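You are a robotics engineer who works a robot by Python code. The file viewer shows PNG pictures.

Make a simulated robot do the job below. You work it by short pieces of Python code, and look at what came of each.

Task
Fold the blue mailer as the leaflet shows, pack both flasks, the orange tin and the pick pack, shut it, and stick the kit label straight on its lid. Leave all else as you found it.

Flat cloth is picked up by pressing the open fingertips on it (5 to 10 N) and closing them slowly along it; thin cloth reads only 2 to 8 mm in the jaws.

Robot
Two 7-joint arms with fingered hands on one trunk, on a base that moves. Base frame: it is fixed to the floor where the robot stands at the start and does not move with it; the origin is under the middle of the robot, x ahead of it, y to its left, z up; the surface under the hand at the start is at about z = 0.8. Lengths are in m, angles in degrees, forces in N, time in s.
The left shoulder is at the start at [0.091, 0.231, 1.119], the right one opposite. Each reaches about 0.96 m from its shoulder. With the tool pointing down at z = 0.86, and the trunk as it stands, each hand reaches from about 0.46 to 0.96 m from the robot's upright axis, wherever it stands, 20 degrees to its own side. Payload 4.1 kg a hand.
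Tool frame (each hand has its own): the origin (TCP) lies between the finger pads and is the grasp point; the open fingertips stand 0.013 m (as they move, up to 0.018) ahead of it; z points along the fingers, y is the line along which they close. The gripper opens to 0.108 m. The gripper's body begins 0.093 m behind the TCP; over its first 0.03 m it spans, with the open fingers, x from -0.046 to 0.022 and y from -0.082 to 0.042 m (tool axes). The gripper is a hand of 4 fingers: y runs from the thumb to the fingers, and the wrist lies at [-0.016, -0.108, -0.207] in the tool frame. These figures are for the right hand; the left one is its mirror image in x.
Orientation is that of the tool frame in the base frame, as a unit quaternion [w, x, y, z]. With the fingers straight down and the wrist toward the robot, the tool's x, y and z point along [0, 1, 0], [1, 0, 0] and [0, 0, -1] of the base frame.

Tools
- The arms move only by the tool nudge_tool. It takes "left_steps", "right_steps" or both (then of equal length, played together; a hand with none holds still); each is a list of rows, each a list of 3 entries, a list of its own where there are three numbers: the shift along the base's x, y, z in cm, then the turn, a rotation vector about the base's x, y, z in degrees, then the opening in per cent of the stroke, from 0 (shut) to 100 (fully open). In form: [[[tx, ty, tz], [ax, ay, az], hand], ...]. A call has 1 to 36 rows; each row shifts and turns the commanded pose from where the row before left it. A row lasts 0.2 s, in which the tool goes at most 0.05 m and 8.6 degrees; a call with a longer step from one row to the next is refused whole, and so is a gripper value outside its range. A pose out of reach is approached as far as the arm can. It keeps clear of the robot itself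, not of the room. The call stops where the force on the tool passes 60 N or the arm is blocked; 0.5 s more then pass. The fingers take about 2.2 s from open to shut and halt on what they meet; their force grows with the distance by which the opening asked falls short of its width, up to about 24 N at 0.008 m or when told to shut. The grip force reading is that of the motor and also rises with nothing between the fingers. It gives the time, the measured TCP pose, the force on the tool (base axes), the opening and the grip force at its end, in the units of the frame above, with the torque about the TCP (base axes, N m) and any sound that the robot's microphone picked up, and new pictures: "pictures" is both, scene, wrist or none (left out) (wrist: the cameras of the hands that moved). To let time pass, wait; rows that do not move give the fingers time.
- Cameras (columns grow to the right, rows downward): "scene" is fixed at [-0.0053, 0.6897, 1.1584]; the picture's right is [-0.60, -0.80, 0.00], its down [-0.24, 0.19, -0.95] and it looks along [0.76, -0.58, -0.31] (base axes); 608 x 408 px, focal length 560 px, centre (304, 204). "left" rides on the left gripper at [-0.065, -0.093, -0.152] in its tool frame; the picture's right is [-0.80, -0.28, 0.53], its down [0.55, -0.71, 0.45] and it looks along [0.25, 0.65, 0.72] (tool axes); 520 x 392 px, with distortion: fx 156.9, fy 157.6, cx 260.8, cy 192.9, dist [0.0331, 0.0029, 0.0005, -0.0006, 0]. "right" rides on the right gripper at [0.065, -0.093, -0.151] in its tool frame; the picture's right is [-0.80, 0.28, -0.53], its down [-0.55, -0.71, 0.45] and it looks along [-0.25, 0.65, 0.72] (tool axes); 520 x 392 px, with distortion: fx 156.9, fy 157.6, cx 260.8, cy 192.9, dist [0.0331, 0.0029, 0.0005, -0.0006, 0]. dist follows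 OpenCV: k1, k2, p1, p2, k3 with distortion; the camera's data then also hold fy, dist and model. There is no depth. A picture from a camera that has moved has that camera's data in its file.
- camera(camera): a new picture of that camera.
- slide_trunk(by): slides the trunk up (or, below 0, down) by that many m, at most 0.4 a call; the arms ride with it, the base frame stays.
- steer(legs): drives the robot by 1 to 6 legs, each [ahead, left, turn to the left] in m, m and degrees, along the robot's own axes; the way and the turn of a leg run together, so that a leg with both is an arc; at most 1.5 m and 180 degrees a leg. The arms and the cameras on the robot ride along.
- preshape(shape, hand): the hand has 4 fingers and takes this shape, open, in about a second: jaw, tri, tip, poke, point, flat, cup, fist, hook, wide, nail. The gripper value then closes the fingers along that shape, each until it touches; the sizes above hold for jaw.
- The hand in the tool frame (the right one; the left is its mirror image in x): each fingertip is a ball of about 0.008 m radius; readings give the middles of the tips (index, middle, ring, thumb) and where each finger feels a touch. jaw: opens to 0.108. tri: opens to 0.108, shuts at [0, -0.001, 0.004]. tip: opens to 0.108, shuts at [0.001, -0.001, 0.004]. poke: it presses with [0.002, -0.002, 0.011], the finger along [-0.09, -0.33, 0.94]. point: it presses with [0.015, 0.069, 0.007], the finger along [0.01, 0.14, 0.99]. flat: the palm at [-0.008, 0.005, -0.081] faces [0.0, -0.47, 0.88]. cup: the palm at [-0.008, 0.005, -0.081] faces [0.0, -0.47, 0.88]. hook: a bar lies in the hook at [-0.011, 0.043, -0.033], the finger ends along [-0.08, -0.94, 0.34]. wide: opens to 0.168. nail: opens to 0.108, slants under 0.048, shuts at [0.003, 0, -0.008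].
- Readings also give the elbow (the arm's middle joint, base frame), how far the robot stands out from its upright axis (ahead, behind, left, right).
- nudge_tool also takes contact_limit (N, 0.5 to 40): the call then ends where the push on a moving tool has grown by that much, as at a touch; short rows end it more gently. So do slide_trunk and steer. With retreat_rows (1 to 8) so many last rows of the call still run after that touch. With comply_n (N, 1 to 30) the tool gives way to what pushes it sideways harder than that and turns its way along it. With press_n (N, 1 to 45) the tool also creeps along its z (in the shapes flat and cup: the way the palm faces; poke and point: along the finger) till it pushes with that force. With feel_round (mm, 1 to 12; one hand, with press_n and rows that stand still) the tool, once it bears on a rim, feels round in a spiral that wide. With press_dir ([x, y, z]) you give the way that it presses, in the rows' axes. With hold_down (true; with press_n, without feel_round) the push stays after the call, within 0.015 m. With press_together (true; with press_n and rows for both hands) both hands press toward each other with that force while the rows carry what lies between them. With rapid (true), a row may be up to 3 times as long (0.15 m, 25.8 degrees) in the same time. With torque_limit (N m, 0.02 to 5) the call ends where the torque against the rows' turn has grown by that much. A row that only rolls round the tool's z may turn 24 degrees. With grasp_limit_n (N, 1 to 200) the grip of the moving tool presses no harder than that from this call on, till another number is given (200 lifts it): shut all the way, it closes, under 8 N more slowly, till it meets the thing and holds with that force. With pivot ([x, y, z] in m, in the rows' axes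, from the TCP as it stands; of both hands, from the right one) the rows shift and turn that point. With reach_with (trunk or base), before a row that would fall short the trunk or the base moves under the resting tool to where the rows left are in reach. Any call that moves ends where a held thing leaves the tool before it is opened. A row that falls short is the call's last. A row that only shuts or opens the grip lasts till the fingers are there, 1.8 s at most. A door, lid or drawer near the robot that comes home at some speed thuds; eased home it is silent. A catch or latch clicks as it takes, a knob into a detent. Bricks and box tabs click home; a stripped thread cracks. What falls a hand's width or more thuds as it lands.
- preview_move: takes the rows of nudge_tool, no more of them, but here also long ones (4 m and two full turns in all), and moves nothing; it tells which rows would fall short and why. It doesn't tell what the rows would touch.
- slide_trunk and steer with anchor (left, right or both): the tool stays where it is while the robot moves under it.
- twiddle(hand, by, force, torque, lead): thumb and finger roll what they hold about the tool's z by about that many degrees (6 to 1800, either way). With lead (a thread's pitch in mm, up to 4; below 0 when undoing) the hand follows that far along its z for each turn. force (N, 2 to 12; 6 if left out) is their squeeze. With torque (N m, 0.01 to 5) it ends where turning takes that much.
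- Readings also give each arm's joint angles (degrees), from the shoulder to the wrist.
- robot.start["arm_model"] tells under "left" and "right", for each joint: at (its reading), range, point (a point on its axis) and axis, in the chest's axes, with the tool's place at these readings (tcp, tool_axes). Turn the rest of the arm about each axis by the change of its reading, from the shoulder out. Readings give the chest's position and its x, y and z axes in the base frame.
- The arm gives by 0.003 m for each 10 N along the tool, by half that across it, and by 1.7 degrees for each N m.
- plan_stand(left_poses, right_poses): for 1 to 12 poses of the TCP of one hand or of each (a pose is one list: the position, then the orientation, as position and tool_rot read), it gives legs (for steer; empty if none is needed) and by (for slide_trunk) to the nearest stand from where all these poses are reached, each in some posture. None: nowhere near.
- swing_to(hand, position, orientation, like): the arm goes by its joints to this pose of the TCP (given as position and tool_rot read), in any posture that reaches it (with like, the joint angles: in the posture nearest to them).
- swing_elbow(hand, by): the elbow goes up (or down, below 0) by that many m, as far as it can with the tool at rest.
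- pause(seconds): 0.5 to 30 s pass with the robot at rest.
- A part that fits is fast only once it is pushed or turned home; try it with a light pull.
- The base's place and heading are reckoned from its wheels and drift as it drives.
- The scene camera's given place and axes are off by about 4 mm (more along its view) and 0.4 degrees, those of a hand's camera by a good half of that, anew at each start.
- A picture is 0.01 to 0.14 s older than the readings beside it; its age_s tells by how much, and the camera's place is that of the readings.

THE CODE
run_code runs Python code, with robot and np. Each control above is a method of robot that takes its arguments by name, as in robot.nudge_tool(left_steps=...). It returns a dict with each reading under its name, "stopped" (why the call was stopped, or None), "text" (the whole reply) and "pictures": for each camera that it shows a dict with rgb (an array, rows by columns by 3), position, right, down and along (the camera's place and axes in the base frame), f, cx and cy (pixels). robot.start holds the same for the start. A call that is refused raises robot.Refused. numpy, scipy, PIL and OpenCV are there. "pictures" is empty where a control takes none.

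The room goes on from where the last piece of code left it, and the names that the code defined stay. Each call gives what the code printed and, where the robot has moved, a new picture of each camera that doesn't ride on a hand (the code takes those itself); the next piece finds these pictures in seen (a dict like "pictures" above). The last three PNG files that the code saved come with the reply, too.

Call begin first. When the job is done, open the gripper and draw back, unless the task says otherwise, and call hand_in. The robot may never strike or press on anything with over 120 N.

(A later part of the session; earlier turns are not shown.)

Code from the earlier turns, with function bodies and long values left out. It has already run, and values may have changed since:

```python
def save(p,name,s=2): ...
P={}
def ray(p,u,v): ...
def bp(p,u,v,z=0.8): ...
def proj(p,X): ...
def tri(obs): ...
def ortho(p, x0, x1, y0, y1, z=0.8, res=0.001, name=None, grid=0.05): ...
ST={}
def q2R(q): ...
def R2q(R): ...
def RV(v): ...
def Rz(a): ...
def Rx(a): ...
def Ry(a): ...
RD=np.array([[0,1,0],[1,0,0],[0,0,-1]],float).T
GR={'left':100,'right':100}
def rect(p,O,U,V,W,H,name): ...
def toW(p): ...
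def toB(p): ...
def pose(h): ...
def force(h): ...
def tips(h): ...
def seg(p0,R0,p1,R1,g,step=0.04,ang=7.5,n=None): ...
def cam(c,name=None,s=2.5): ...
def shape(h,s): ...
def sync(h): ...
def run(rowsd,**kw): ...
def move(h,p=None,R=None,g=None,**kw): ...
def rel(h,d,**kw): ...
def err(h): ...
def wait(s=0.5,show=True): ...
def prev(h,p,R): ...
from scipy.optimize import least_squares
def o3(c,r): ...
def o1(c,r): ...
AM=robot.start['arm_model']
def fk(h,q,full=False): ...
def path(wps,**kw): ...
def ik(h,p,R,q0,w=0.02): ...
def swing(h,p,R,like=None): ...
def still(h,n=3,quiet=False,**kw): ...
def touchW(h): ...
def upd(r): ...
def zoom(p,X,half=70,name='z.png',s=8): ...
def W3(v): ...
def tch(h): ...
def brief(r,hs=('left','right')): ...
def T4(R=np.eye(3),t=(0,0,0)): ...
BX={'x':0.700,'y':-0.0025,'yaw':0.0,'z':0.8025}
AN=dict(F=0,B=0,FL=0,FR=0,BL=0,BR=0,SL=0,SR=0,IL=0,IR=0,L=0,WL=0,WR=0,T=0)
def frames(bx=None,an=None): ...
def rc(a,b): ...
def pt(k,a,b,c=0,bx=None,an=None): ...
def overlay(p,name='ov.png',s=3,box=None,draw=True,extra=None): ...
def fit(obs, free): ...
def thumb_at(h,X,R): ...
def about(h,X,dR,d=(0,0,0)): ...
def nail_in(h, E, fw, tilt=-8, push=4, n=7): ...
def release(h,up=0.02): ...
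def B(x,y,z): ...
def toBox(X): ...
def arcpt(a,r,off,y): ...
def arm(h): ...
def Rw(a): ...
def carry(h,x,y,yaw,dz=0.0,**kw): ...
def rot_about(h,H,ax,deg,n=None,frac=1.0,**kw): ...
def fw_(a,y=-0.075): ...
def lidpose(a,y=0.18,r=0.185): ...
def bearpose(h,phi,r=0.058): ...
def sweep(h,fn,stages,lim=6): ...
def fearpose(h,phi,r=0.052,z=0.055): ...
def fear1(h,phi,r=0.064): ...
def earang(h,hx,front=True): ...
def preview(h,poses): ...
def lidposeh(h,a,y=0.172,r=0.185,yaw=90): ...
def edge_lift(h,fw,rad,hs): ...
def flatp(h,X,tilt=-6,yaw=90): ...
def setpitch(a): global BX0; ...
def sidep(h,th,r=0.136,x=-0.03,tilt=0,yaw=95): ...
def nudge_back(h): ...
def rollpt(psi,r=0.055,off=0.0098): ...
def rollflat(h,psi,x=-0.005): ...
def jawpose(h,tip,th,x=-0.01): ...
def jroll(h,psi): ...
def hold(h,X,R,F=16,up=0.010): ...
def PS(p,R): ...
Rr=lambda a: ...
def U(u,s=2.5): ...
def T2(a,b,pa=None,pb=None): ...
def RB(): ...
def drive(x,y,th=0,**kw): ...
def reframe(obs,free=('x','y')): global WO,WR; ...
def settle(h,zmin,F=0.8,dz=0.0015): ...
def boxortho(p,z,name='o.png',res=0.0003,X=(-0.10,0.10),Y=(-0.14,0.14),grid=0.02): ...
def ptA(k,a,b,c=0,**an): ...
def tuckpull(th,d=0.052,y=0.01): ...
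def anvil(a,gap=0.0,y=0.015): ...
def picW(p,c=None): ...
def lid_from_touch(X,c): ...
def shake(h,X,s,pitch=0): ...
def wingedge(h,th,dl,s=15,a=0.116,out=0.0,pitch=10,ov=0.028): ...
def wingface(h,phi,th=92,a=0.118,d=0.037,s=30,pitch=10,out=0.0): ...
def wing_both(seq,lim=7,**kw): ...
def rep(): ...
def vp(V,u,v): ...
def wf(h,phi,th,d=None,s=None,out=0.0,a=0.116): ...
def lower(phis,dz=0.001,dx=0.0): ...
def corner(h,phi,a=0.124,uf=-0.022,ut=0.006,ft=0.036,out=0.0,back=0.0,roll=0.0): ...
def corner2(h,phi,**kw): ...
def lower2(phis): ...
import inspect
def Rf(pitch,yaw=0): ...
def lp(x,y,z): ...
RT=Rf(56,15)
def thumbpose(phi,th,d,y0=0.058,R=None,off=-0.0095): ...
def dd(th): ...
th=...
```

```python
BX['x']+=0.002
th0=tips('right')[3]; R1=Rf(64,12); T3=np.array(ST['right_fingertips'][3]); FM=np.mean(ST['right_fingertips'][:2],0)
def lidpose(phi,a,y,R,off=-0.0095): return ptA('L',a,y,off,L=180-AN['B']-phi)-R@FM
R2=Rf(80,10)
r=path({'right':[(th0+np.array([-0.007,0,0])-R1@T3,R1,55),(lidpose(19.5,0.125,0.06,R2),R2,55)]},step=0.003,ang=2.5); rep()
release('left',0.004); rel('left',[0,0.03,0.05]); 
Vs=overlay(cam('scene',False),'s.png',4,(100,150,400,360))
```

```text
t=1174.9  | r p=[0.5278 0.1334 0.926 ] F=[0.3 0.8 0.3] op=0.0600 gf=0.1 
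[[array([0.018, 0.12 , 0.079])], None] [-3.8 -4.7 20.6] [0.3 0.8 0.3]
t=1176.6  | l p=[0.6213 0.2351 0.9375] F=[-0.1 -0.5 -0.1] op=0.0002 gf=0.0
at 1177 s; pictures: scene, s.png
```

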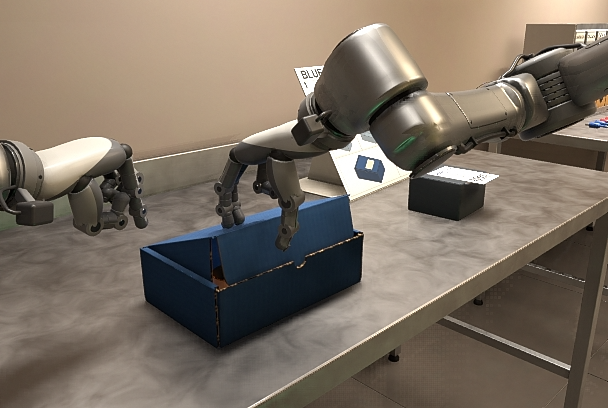

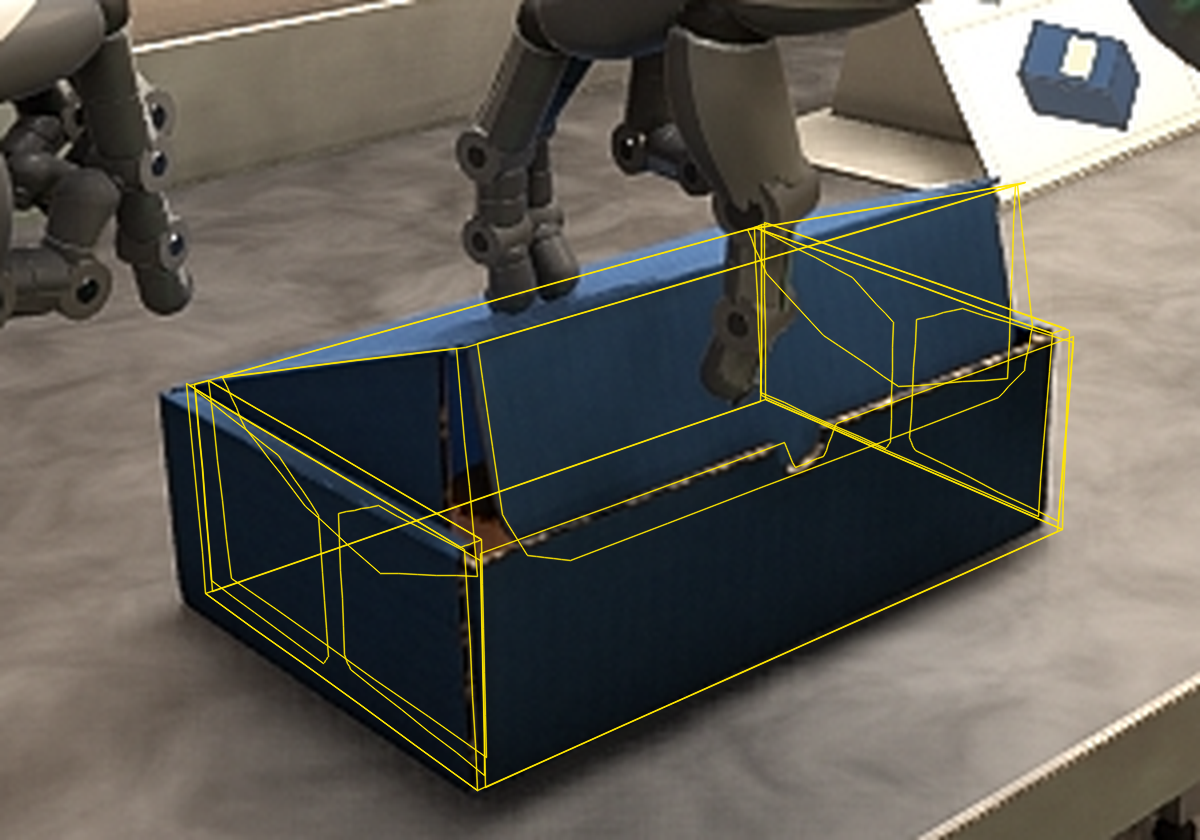

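```python
old=[(192,387,0.879),(478,560,0.879),(1083,343,0.879),(208,598,0.8),(1075,535,0.8)]
new=[(160,395),(475,563),(1052,337),(183,603),(1042,527)]
A=np.array([bp(*vp(Vs,u,v),z)[:2] for u,v,z in old]); C=np.array([bp(*vp(Vs,u,v),o[2])[:2] for (u,v),o in zip(new,old)])
c0=np.array([0.5957,0.0771])
s=least_squares(lambda x:((A-c0)@Rz(x[2])[:2,:2].T+c0+x[:2]-C).ravel(),[0,0,0.]); print(s.x,s.fun.round(4))
BX['x']=c0[0]+s.x[0]; BX['y']=c0[1]+s.x[1]; BX['yaw']+=s.x[2]; print(BX)
move('right',lidpose(21,0.128,0.03,R2),R2,quiet=True)
for ph in (18,14,10,6,3,1):
    r=move('right',lidpose(ph,0.128,0.03,R2),R2,step=0.004); 
    if r['stopped'] or force('right')[2]>14: break
AN['L']=180-AN['B']-ph; AN['T']=88
Vs=overlay(cam('scene',False),'s.png',4,(100,150,400,360))
```

```text
[0.0064 0.0062 2.4034] [ 0.     -0.0012  0.0019  0.001   0.0003 -0.0009 -0.0015  0.0019 -0.0007 -0.0008]
{'x': np.float64(0.6021468483956093), 'y': np.float64(0.08334281209346805), 'yaw': np.float64(0.2033964546624043), 'z': 0.8015, 'pitch': 0}
t=1178.6  | r p=[0.5261 0.1064 0.9273] F=[ 0.6 -0.7  2.8] op=0.0608 gf=0.0 tch=[[0.5592, 0.1214, 0.9215], [0.5652, 0.1062, 0.9206], None, None] 
t=1179.7  | r p=[0.5221 0.1081 0.9174] F=[ 1.  -1.   3.4] op=0.0603 gf=0.0 tch=[None, [0.5617, 0.108, 0.9108], None, None] 
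t=1180.8  | r p=[0.5204 0.1081 0.9084] F=[1.4 0.9 2.9] op=0.0600 gf=0.1 tch=[None, [0.5591, 0.1096, 0.9013], None, None] 
t=1181.7  | r p=[0.5178 0.1078 0.8991] F=[ 1.9 -0.2  2.1] op=0.0599 gf=0.1 tch=[None, [0.5559, 0.1059, 0.8925], None, None] 
t=1182.5  | r p=[0.518  0.1069 0.8922] F=[0.7 0.2 1.3] op=0.0595 gf=0.1 tch=[None, [0.556, 0.1016, 0.8853], None, None] 
t=1183.2  | r p=[0.5161 0.1096 0.888 ] F=[-0.   1.4  2.3] op=0.0600 gf=0.1 tch=[None, [0.5541, 0.1035, 0.8818], None, None]
at 1183 s; pictures: scene, s.png
```

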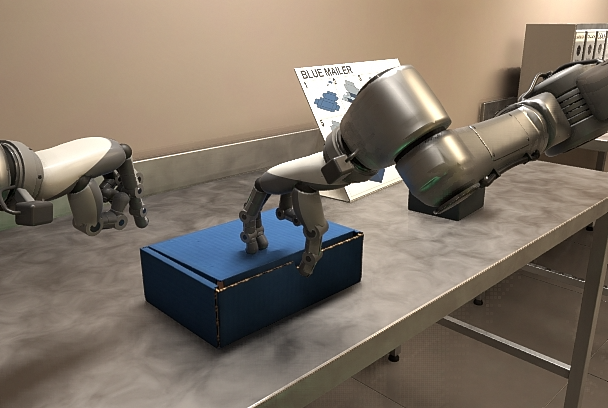

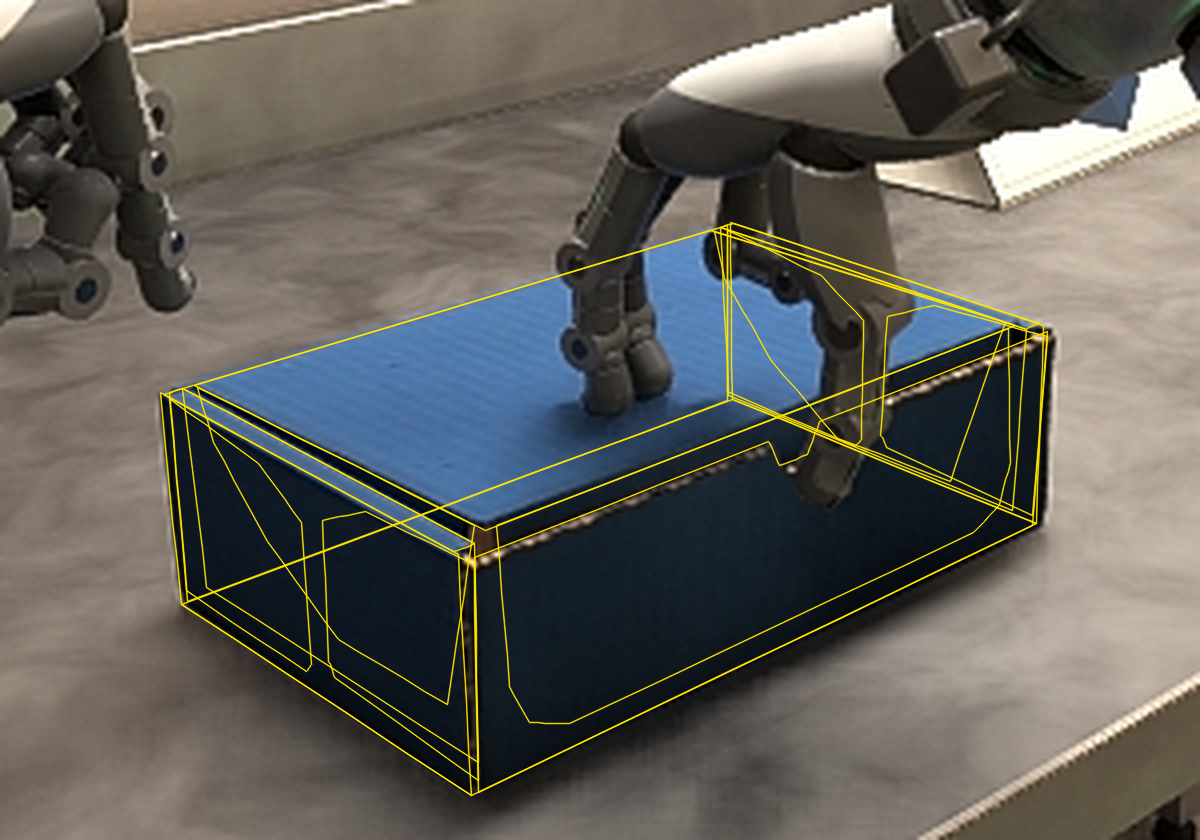

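```python
for ph in (0,-1,-2,-3,-4):
    r=move('right',lidpose(ph,0.128,0.03,R2),R2,step=0.002,quiet=True); r2=still('right',2,quiet=True)
    print(ph,pose('right')[0],r2['right_mean force'],[l for l in r['text'].split('\n') if 'sound' in l or 'click' in l or 'heard' in l], toBox(tips('right')[1]))
    if r['stopped'] or r2['right_mean force'][2]>8: break
AN['L']=180-AN['B']
Vs=overlay(cam('scene',False),'s.png',4,(100,150,400,360),draw=False)
```

```text
0 [0.5172 0.108  0.8852] [0.0, -0.41, 1.63] [] [-0.0465  0.0218  0.0877]
-1 [0.5188 0.1079 0.8832] [-0.27, 0.01, 1.37] [] [-0.0443  0.0211  0.0859]
-2 [0.5163 0.1067 0.8815] [0.15, 0.54, 1.95] [] [-0.0467  0.0186  0.0832]
-3 [0.5167 0.1068 0.8805] [0.72, -1.31, 5.58] [] [-0.0474  0.0197  0.0827]
-4 [0.5168 0.107  0.8802] [0.23, -1.43, 9.23] [] [-0.0473  0.0199  0.0826]
at 1189 s; pictures: scene, s.png
```

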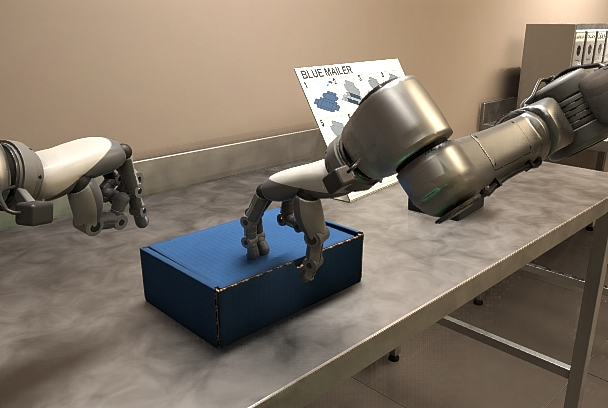

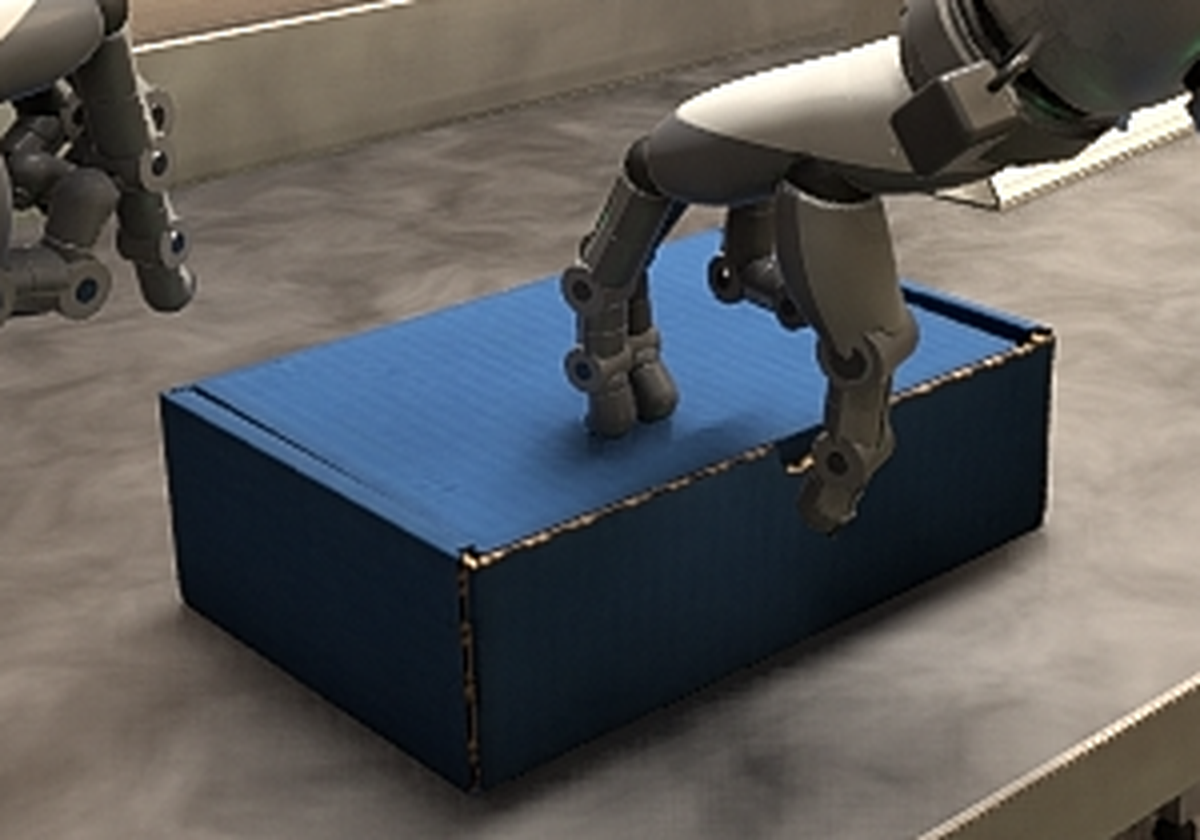

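```python
wait(2)
for ph in (-2,0,2,5):
    r=move('right',lidpose(ph,0.128,0.03,R2),R2,step=0.002); 
rel('right',[0,0,0.07])
Vs=overlay(cam('scene',False),'s.png',4,(100,170,400,360),draw=False)
wait(15)
Vs=overlay(cam('scene',False),'s2.png',4,(100,170,400,360),draw=False)
Vl=overlay(cam('left',False),'l.png',4,(200,130,440,330),draw=False)
```

```text
t=1191.4  | l p=[0.621  0.2353 0.938 ] F=[-0.1 -0.1 -0.1] op=0.0002 gf=0.0 | r p=[0.5163 0.1068 0.8806] F=[-1.  -2.1  9.3] op=0.0600 gf=0.1 tch=[None, [0.5558, 0.1, 0.8745], None, None] 
t=1192.5  | r p=[0.5168 0.1074 0.8815] F=[-0.1 -0.2  2.4] op=0.0610 gf=0.1 tch=[None, [0.5589, 0.0992, 0.8745], None, None] 
t=1193.5  | r p=[0.5173 0.1063 0.8854] F=[-0.5  0.4  0.6] op=0.0605 gf=0.1 
t=1194.6  | r p=[0.5168 0.1084 0.8897] F=[-0.5  1.  -0.4] op=0.0605 gf=0.2 
t=1195.7  | r p=[0.5177 0.1092 0.8961] F=[-0.3  0.4 -0.1] op=0.0605 gf=0.1 
t=1196.6  | r p=[0.5175 0.109  0.9664] F=[ 0.1 -0.1  0.1] op=0.0599 gf=0.1 
t=1211.6  | l p=[0.6216 0.2354 0.9376] F=[-0.   0.1  0. ] op=0.0002 gf=0.0 | r p=[0.5177 0.1091 0.9661] F=[0.  0.1 0. ] op=0.0600 gf=0.0
at 1212 s; pictures: scene, s.png, s2.png, l.png
```

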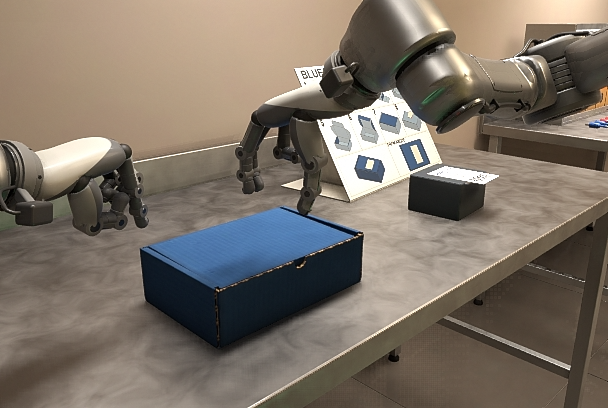

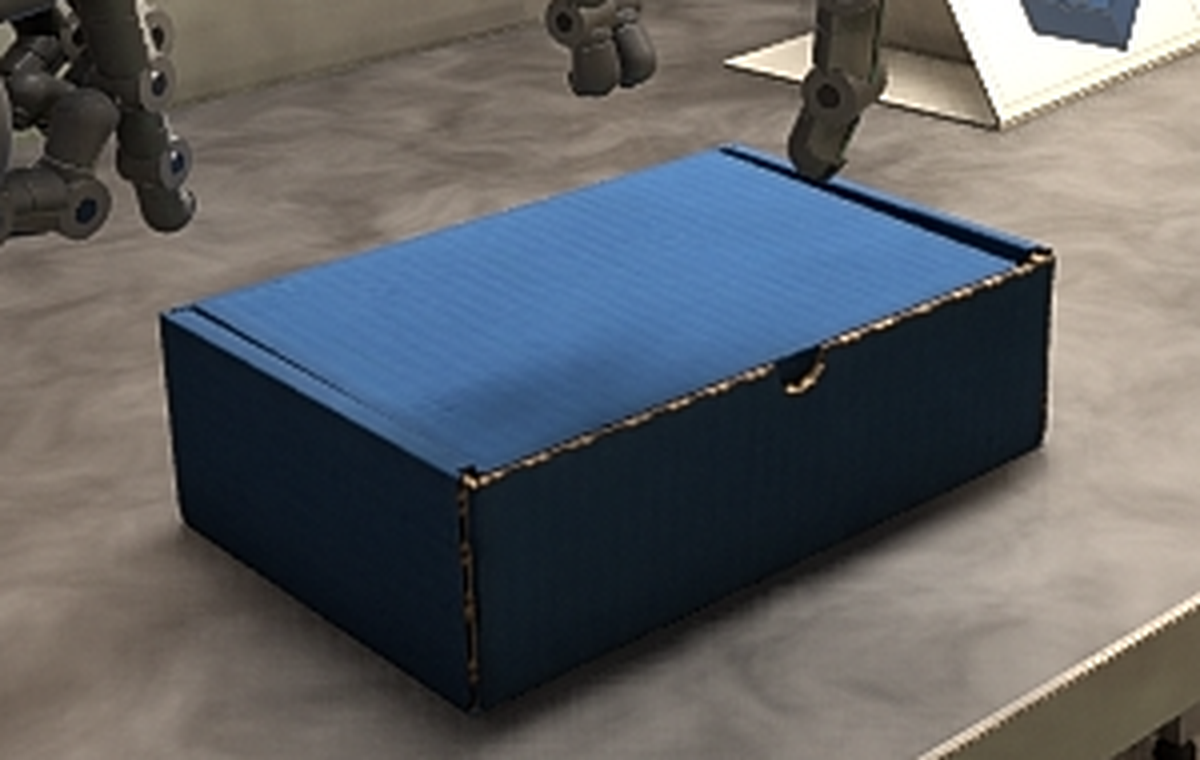

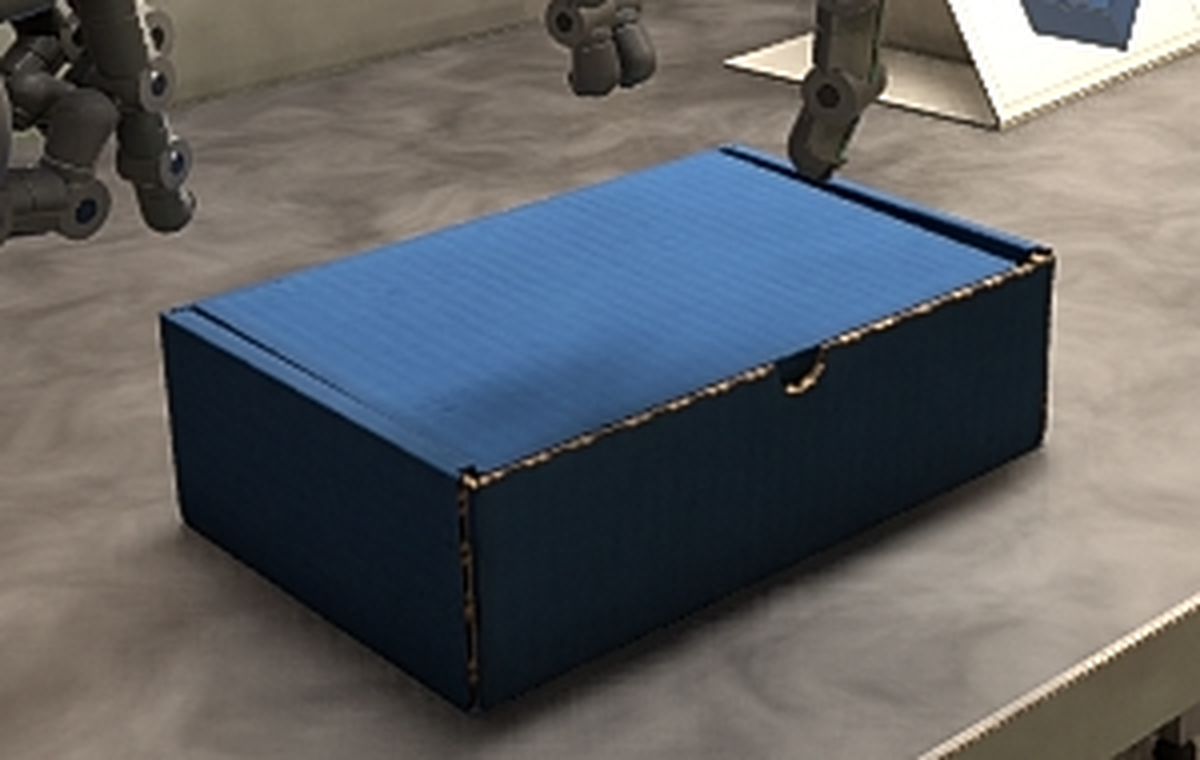

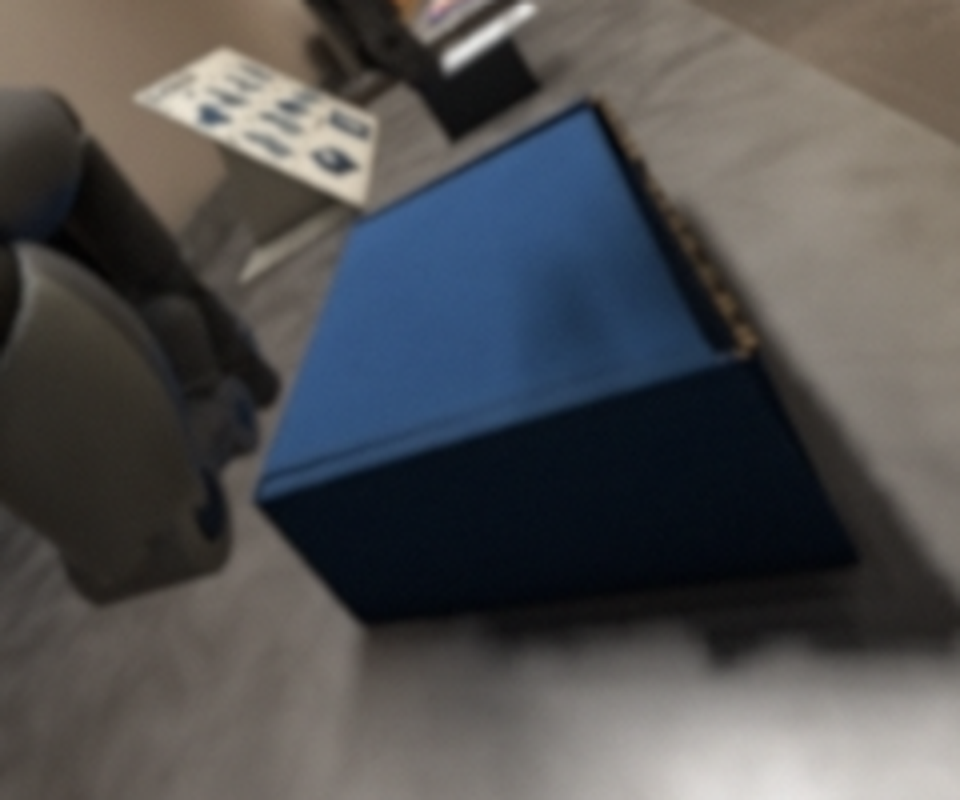

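```python
RV0=Rz(5)@Ry(-10)@RD
path({'right':[([0.52,0.0,1.02],None,None),([0.56,-0.49,0.985],RV0,None)]})
print(ST['right_joint angles'],ST['right_elbow'])
D1=cam('right',False); overlay(D1,'r.png',2.5,draw=False)
Ds=cam('scene',False); overlay(Ds,'s.png',10,(395,150,515,230),draw=False)
```

```text
t=1216.0  | r p=[ 0.5585 -0.4912  0.9846] F=[0.6 0.  0.5] op=0.0600 gf=0.0 
[43.5, 91.8, -62.9, 104.0, 68.2, -22.6, 28.7] [0.1697, -0.3387, 1.2755]
at 1216 s; pictures: scene, r.png, s.png
```

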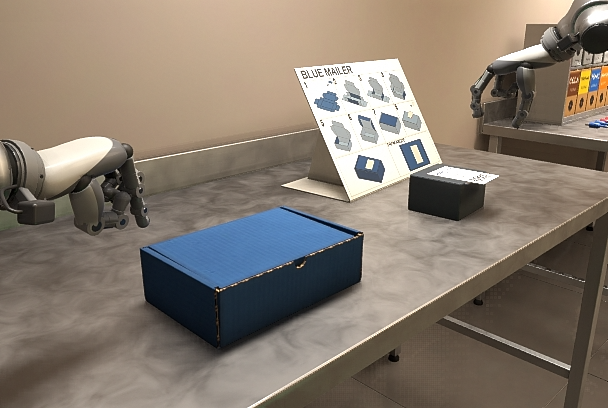

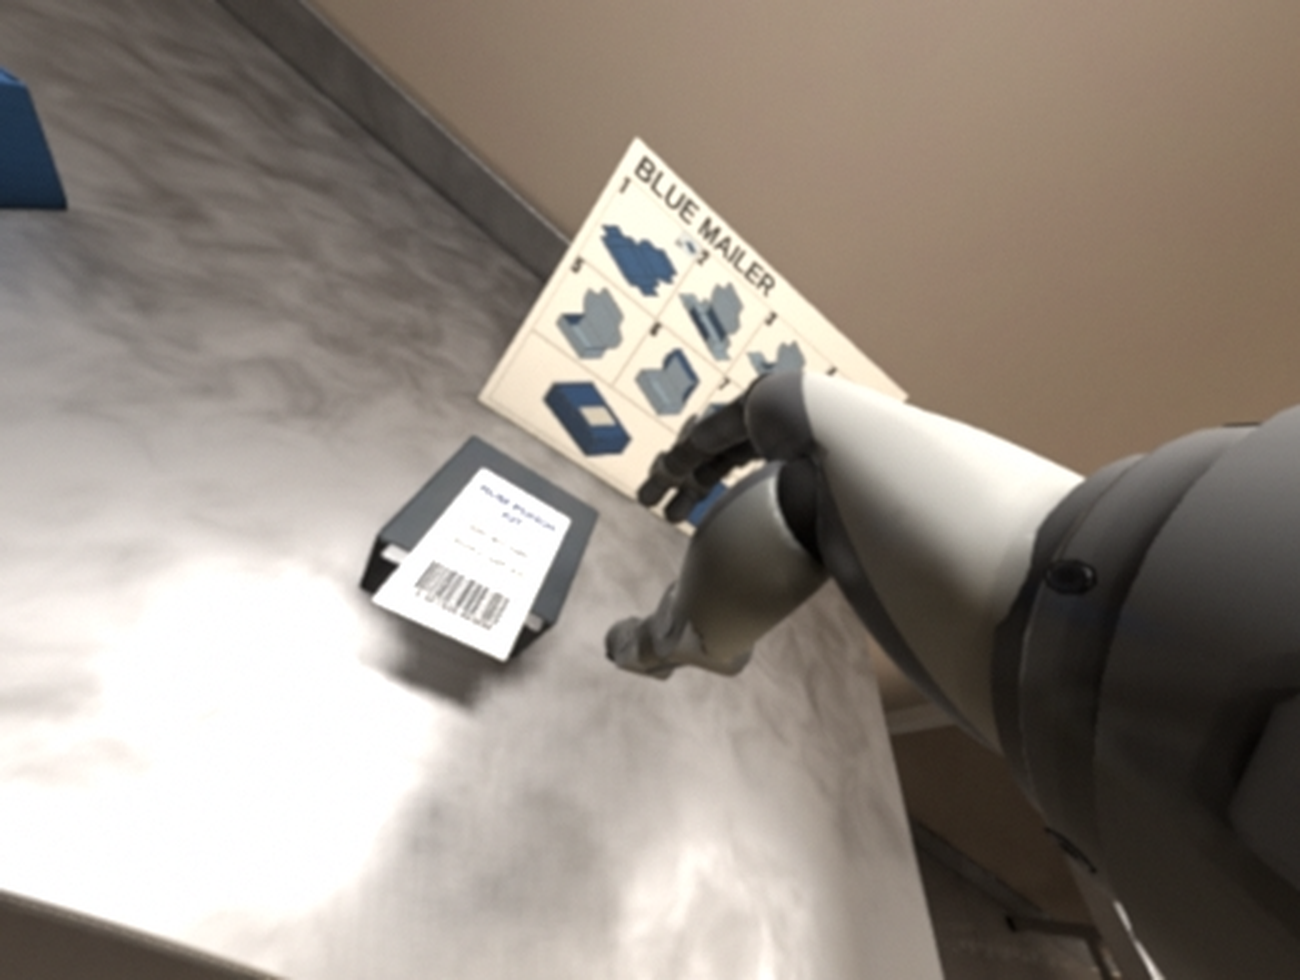

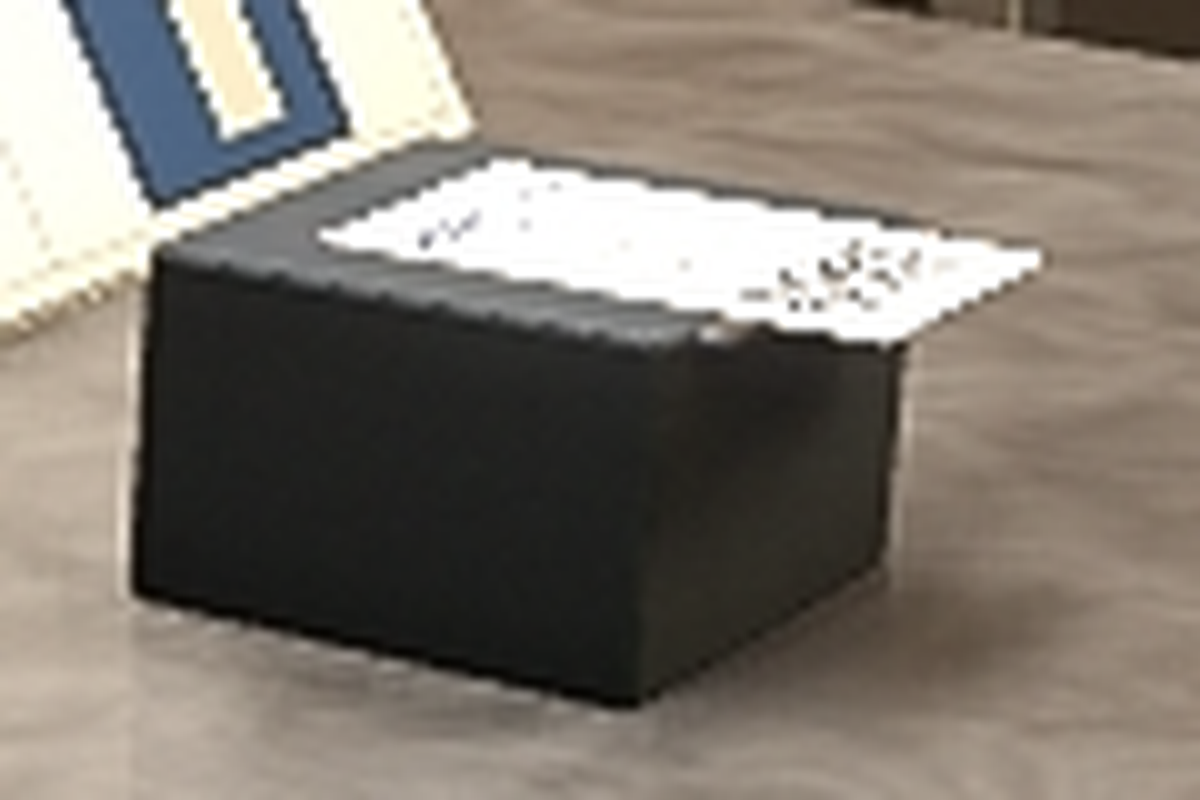

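```python
V1=overlay(D1,'r1.png',8,(130,160,260,280),draw=False)
move('right',[0.64,-0.53,0.975],Rz(5)@Ry(0)@RD); still('right',2,quiet=True)
D2=cam('right',False); c=proj(D2,np.array([[0.58,-0.43,0.87]]))[0].astype(int); print(c)
V2=overlay(D2,'r2.png',7,(c[0]-75,c[1]-60,c[0]+75,c[1]+80),draw=False)
move('right',[0.53,-0.43,0.95],Rz(5)@Ry(-15)@RD); still('right',2,quiet=True)
D3=cam('right',False); c=proj(D3,np.array([[0.58,-0.43,0.87]]))[0].astype(int); print(c)
V3=overlay(D3,'r3.png',8,(c[0]-70,c[1]-50,c[0]+70,c[1]+60),draw=False)
```

```text
t=1217.1  | r p=[ 0.6376 -0.5283  0.9736] F=[ 1.5  1.  -0.8] op=0.0600 gf=0.2 
[138 243]
t=1219.0  | r p=[ 0.5303 -0.4292  0.9477] F=[-0.2  0.3  0.5] op=0.0600 gf=0.0 
[239 228]
at 1219 s; pictures: scene, r1.png, r2.png, r3.png
```

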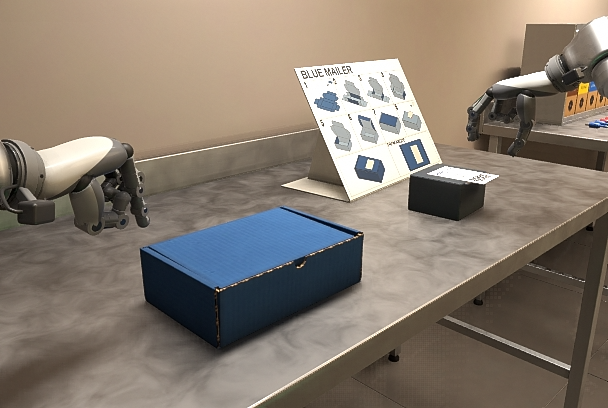

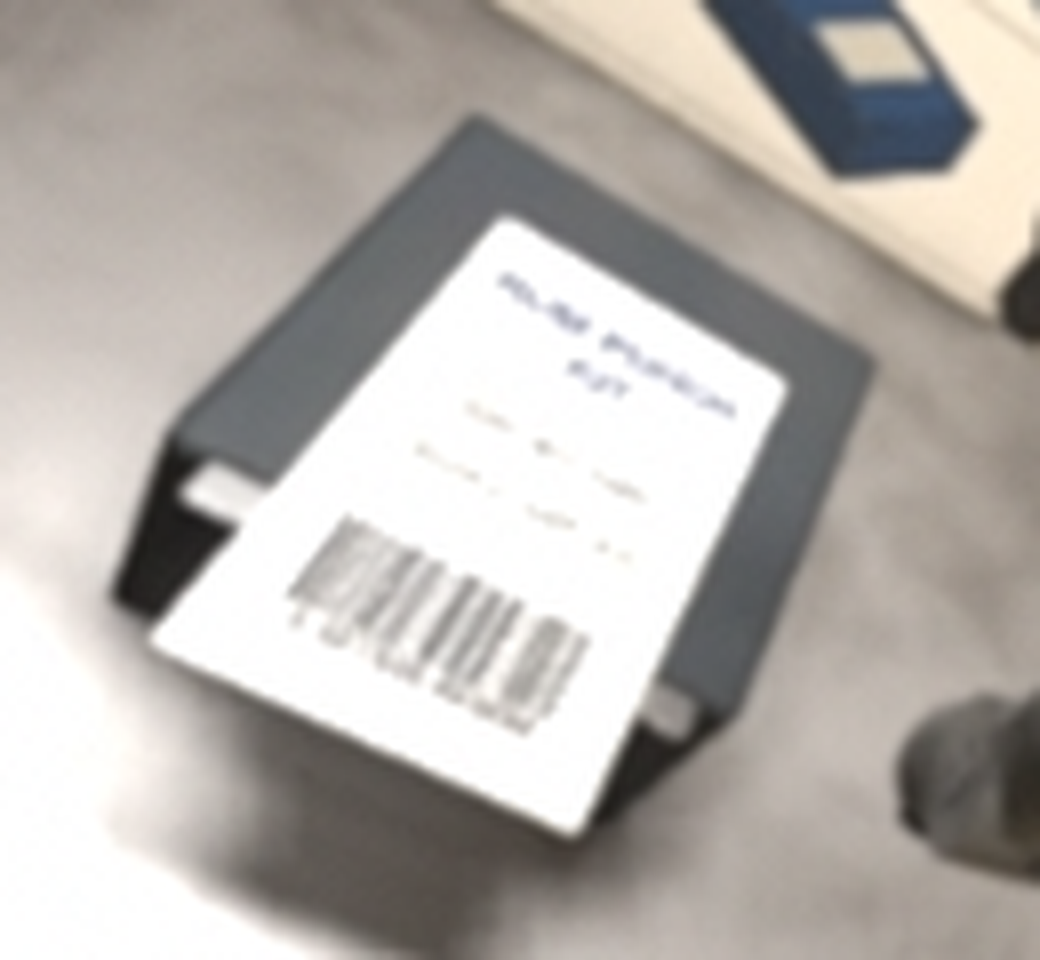

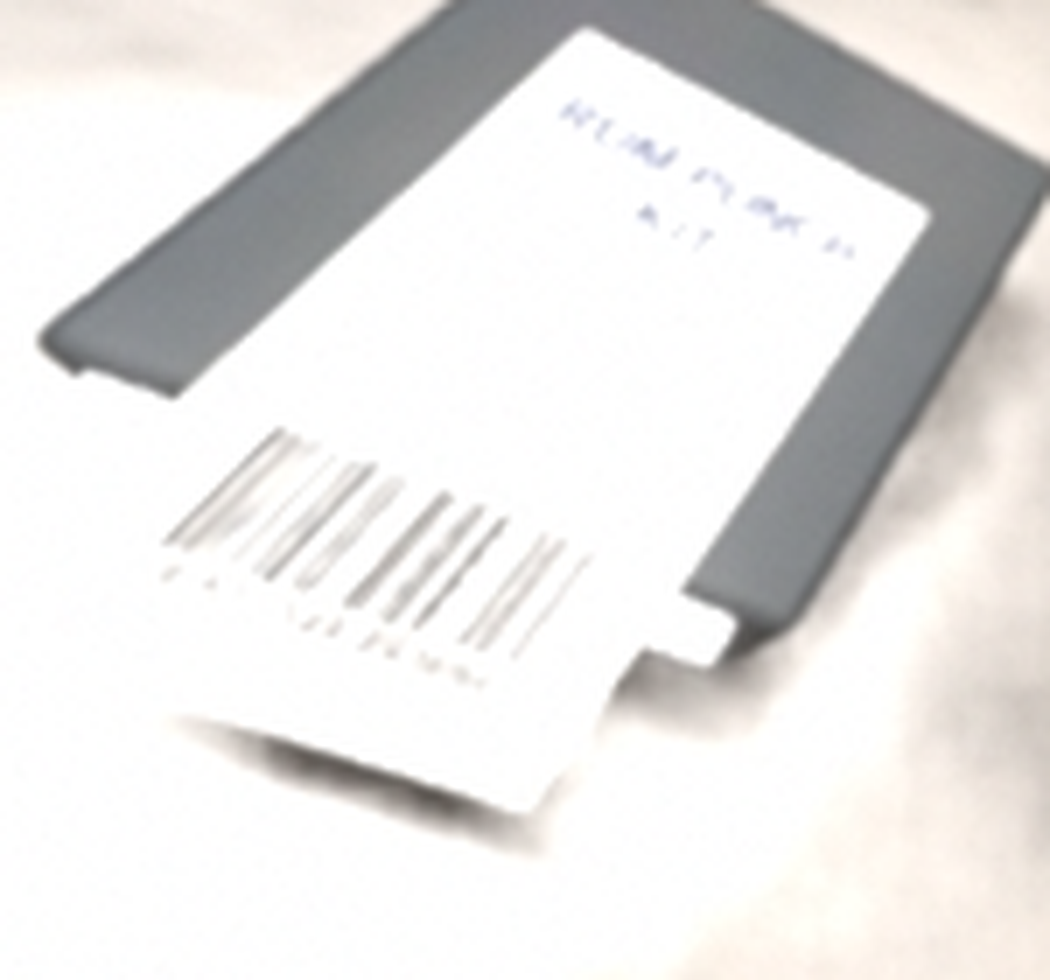

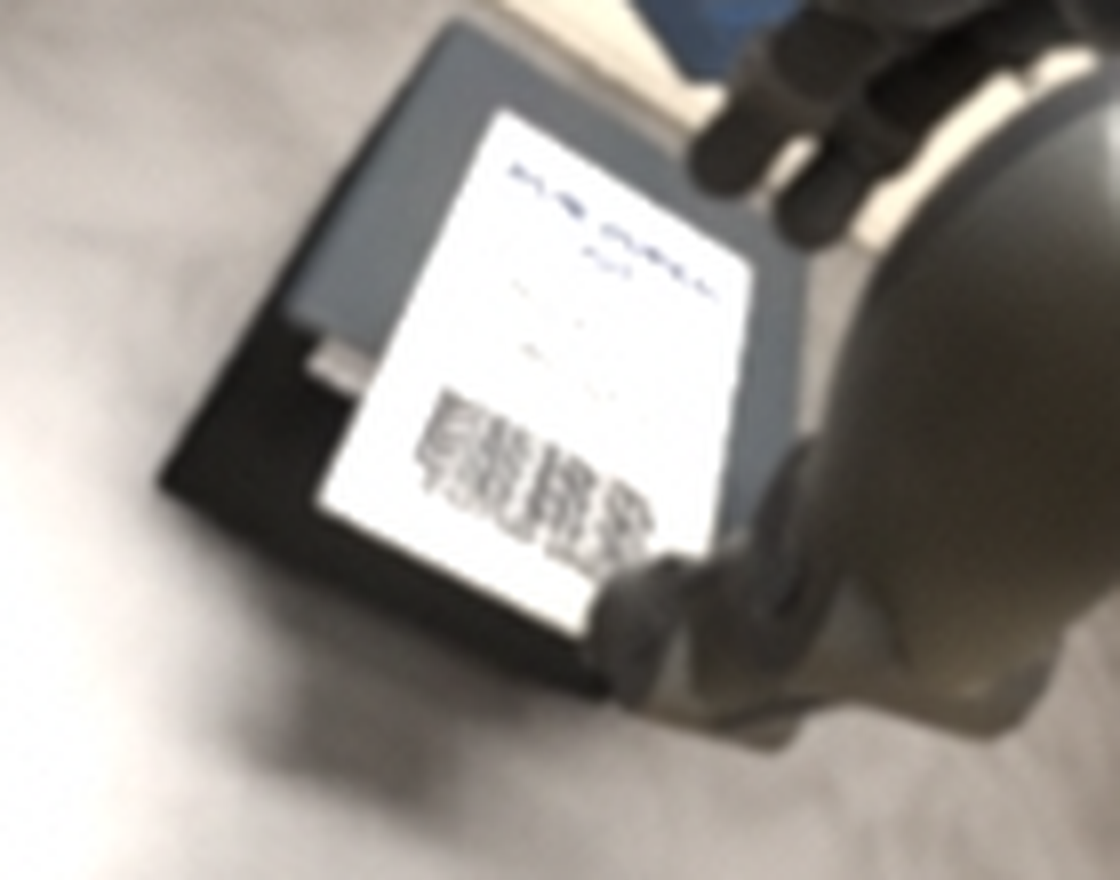

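```python
VS=dict(p=Ds,s=10,box=(395,150,515,230))
C={'FL':[(V1,503,212),(V2,586,24),(V3,501,108),(VS,318,236)],'FR':[(V1,790,380),(V2,935,212),(V3,754,264),(VS,505,160)],
   'NL':[(V1,148,642),(V3,317,499),(VS,888,345)],'NR':[(V1,575,840),(V2,528,816),(VS,1048,252)],
   'pl':[(V1,178,492),(V3,303,366)],'pr':[(V1,676,738),(V2,710,670)]}
LC={}
for k,v in C.items():
    w=[vp(*o) for o in v if o[0] is not VS]; X,e=tri(w); X2,e2=tri([vp(*o) for o in v]); LC[k]=X
    print(k,X.round(4),np.round(e,4),X2.round(4),np.round(e2,4))
for z in (0.868,0.871,0.874):
    Q={k:bp(*vp(*C[k][0]),z) for k in ('FL','FR','NL','NR')}
    print(z,[Q[k][:2].round(4) for k in Q],[round(np.linalg.norm(Q[a]-Q[b]),4) for a,b in(('FL','FR'),('NL','NR'),('FL','NL'),('FR','NR'))],[round(np.degrees(np.arctan2(*(Q[a]-Q[b])[1::-1])),1) for a,b in(('FL','FR'),('NL','NR'),('FL','NL'),('FR','NR'))])
```

```text
FL [ 0.6432 -0.3818  0.8754] [0.0006 0.0002 0.0005] [ 0.6417 -0.3822  0.8762] [0.0009 0.0013 0.0002 0.0021]
FR [ 0.6519 -0.4591  0.8761] [0.0005 0.0007 0.0003] [ 0.6496 -0.4593  0.8772] [0.0013 0.0016 0.0013 0.0036]
NL [ 0.5279 -0.3953  0.8752] [0.0001 0.0001] [ 0.5273 -0.3955  0.8747] [0.0007 0.001  0.0017]
NR [ 0.5363 -0.4726  0.8728] [0.0004 0.0004] [ 0.5353 -0.4727  0.8752] [0.0008 0.0009 0.0011]
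pl [ 0.5516 -0.38    0.8719] [0.0003 0.0003] [ 0.5516 -0.38    0.8719] [0.0003 0.0003]
pr [ 0.5626 -0.4806  0.8705] [0.0012 0.0012] [ 0.5626 -0.4806  0.8705] [0.0012 0.0012]
0.868 [array([ 0.6494, -0.3795]), array([ 0.659 , -0.4593]), array([ 0.5306, -0.3941]), array([ 0.5384, -0.473 ])] [np.float64(0.0804), np.float64(0.0792), np.float64(0.1197), np.float64(0.1214)] [np.float64(96.9), np.float64(95.7), np.float64(7.0), np.float64(6.4)]
0.871 [array([ 0.6468, -0.3802]), array([ 0.6563, -0.459 ]), array([ 0.5295, -0.3946]), array([ 0.5372, -0.4725])] [np.float64(0.0794), np.float64(0.0783), np.float64(0.1183), np.float64(0.1199)] [np.float64(96.9), np.float64(95.7), np.float64(7.0), np.float64(6.4)]
0.874 [array([ 0.6443, -0.3809]), array([ 0.6536, -0.4588]), array([ 0.5283, -0.3951]), array([ 0.5359, -0.4721])] [np.float64(0.0784), np.float64(0.0773), np.float64(0.1168), np.float64(0.1185)] [np.float64(96.9), np.float64(95.7), np.float64(7.0), np.float64(6.4)]
at 1219 s; pictures: none, as the robot has not moved
```

```python
LY=6.6; LN=np.array([0.532,-0.4338,0.8745]); lx=Rz(LY)@np.array([1.,0,0]); ly=Rz(LY)@np.array([0,1.,0])
def Rflip(p,yaw): return Rz(yaw)@Ry(p)@np.array([[0,0,1],[-1,0,0],[0,-1,0.]])
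def Rnorm(p,yaw): return Rz(yaw)@Ry(-(90-p))@RD
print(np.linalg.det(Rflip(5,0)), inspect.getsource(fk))
pk=LN+0.011*lx; pl=B(-0.048,-0.0203,0.106)
rng=np.random.default_rng(0); rg=np.array(AM['right']['range'],float)
for nm,p,R in (('pick flip',pk,Rflip(5,LY)),('place flip',pl,Rflip(20,0)),('pick norm',pk,Rnorm(22,LY)),('place norm',pl,Rnorm(30,0))):
    print(nm)
    for q0 in ([30,50,-50,110,100,0,100],[30,50,-50,110,-100,0,-100],[30,50,-50,110,0,0,-100],[30,50,-50,110,0,0,0],[30,50,-50,110,100,0,-100],[30,50,-50,110,0,-40,170]):
        q,e=ik('right',p,R,np.array(q0,float)); print('  ',q.round(0),round(e,2))
print(ST['right_joint angles'])
```

```text
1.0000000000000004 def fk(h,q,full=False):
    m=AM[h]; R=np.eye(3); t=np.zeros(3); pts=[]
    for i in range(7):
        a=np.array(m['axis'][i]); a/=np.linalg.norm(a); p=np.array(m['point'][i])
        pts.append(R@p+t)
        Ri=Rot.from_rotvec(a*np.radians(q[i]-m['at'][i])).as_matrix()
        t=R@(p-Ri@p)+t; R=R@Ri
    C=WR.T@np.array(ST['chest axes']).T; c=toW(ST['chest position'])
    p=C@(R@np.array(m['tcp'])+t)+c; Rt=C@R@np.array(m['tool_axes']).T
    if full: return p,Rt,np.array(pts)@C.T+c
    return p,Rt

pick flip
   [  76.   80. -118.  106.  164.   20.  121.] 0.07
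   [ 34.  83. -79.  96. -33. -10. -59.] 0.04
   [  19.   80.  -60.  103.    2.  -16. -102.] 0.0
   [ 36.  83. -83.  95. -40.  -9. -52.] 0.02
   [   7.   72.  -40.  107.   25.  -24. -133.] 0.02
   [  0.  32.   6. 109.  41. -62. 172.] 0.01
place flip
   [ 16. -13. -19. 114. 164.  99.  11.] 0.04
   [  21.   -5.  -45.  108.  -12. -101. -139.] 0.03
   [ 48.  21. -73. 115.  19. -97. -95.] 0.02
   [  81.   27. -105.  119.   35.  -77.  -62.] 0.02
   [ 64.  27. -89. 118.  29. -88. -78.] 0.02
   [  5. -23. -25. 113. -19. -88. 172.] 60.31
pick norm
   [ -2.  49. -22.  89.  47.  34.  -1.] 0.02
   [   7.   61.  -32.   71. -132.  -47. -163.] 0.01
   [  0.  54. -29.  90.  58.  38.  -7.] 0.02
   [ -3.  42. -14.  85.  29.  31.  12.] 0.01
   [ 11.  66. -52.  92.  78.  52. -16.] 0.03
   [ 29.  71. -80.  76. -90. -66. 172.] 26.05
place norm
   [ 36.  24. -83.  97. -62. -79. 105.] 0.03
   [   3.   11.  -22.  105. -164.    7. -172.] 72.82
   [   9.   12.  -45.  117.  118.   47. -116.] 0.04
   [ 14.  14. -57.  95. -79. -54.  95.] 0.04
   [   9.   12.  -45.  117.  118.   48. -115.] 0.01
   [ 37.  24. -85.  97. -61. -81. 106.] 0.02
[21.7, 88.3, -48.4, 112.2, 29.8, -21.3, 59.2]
at 1219 s; pictures: none, as the robot has not moved
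```

```python
move('right',[0.50,-0.44,1.03],Rz(LY)@Ry(-30)@RD)
shape('right','tip')
q0=np.array(ST['right_joint angles']); RP=Rflip(5,LY); p1=pk-0.06*lx+[0,0,0.11]
q1,e=ik('right',p1,RP,np.array([25,80,-60,110,2,-16,-102.])); print(q0,q1.round(0),e)
W_=[fk('right',q0+(q1-q0)*s) for s in np.linspace(0,1,9)[1:]]
for p,R in W_: print(p.round(3),(p+R@np.array([0.065,-0.093,-0.151])).round(3),(p+R@np.array([-0.016,-0.108,-0.207])).round(3))
preview('right',W_)
```

```text
t=1220.5  | r p=[ 0.4999 -0.4385  1.0293] F=[-0.3 -0.1 -0.2] op=0.0600 gf=0.0 
t=1221.4  | r p=[ 0.4992 -0.4381  1.0275] F=[ 0.   0.2 -0.3] op=0.0996 gf=0.2 
[[-0.0001  0.0613  0.0026]
 [-0.0093 -0.0038 -0.0489]
 [-0.0267 -0.008  -0.0597]
 [-0.007  -0.0598  0.0015]]
[-10.9  87.5 -12.2 115.1   9.9 -10.3  72.1] [ 10.  99. -51. 118.  -2. -13. -89.] 0.01502484925461578
[ 0.493 -0.444  1.013] [ 0.322 -0.399  1.081] [ 0.305 -0.469  1.15 ]
[ 0.492 -0.451  1.001] [ 0.314 -0.418  1.054] [ 0.306 -0.463  1.143]
[ 0.492 -0.458  0.994] [ 0.309 -0.444  1.037] [ 0.306 -0.457  1.136]
[ 0.493 -0.462  0.991] [ 0.309 -0.472  1.032] [ 0.304 -0.452  1.13 ]
[ 0.494 -0.462  0.991] [ 0.314 -0.498  1.038] [ 0.302 -0.449  1.124]
[ 0.493 -0.458  0.991] [ 0.324 -0.516  1.052] [ 0.298 -0.447  1.119]
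[ 0.49  -0.45   0.989] [ 0.337 -0.524  1.071] [ 0.292 -0.446  1.114]
[ 0.483 -0.439  0.984] [ 0.349 -0.52   1.09 ] [ 0.286 -0.446  1.11 ]
every row is in reach
right fingertips at the last pose, as now bent (base frame): [[0.551, -0.205, 0.925], [0.502, -0.207, 0.993], [0.489, -0.193, 0.998], [0.558, -0.196, 1.045]]
at 1222 s; pictures: scene
```

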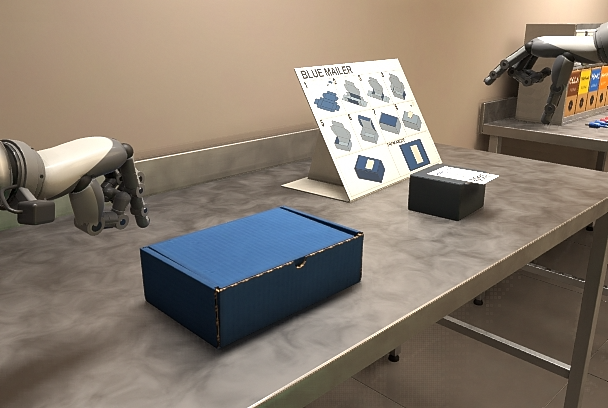

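```python
path({'right':[(p,R,40) for p,R in W_[:-1]]+[(p1,RP,40)]}); print(ST['right_joint angles'],ST['right_elbow'])
for g in (0,10,20):
    GR['right']=g; still('right',6,quiet=True); print(g,ST['right_opening'],ST['right_grip_force'],np.array(ST['right_fingertips'])[[0,3]].tolist(),ST.get('right_touch'))
move('right',pk-0.05*lx+[0,0,0.0],RP); print(ST['right_joint angles'],ST['right_elbow'])
D4=cam('right',False); overlay(D4,'r.png',2.5,draw=False,extra=np.array([LC[k] for k in LC]))
Ds=cam('scene',False); overlay(Ds,'s.png',6,(395,110,608,240),draw=False,extra=tips('right')[[0,3]])
```

```text
t=1228.3  | r p=[ 0.4824 -0.4409  0.9842] F=[-0.3  0.3  0.6] op=0.0418 gf=0.1 
[46.9, 102.8, -91.1, 111.9, -44.3, -6.9, -43.2] [0.1155, -0.3414, 1.3193]
0 0.0 10.0 [[0.0021, 0.0035, 0.0037], [0.0008, -0.0074, 0.0032]] None
10 0.011 0.0 [[0.0007, 0.0131, 0.004], [-0.0001, -0.0146, 0.0044]] None
20 0.0218 0.1 [[0.0001, 0.0179, 0.0045], [-0.0004, -0.0195, 0.0028]] None
t=1236.3  | r p=[ 0.492  -0.4364  0.875 ] F=[-0.6 -0.4 -0.6] op=0.0218 gf=0.1 
[30.6, 89.1, -79.5, 99.6, -57.9, -10.1, -34.8] [0.1468, -0.3439, 1.2284]
at 1236 s; pictures: scene, r.png, s.png
```

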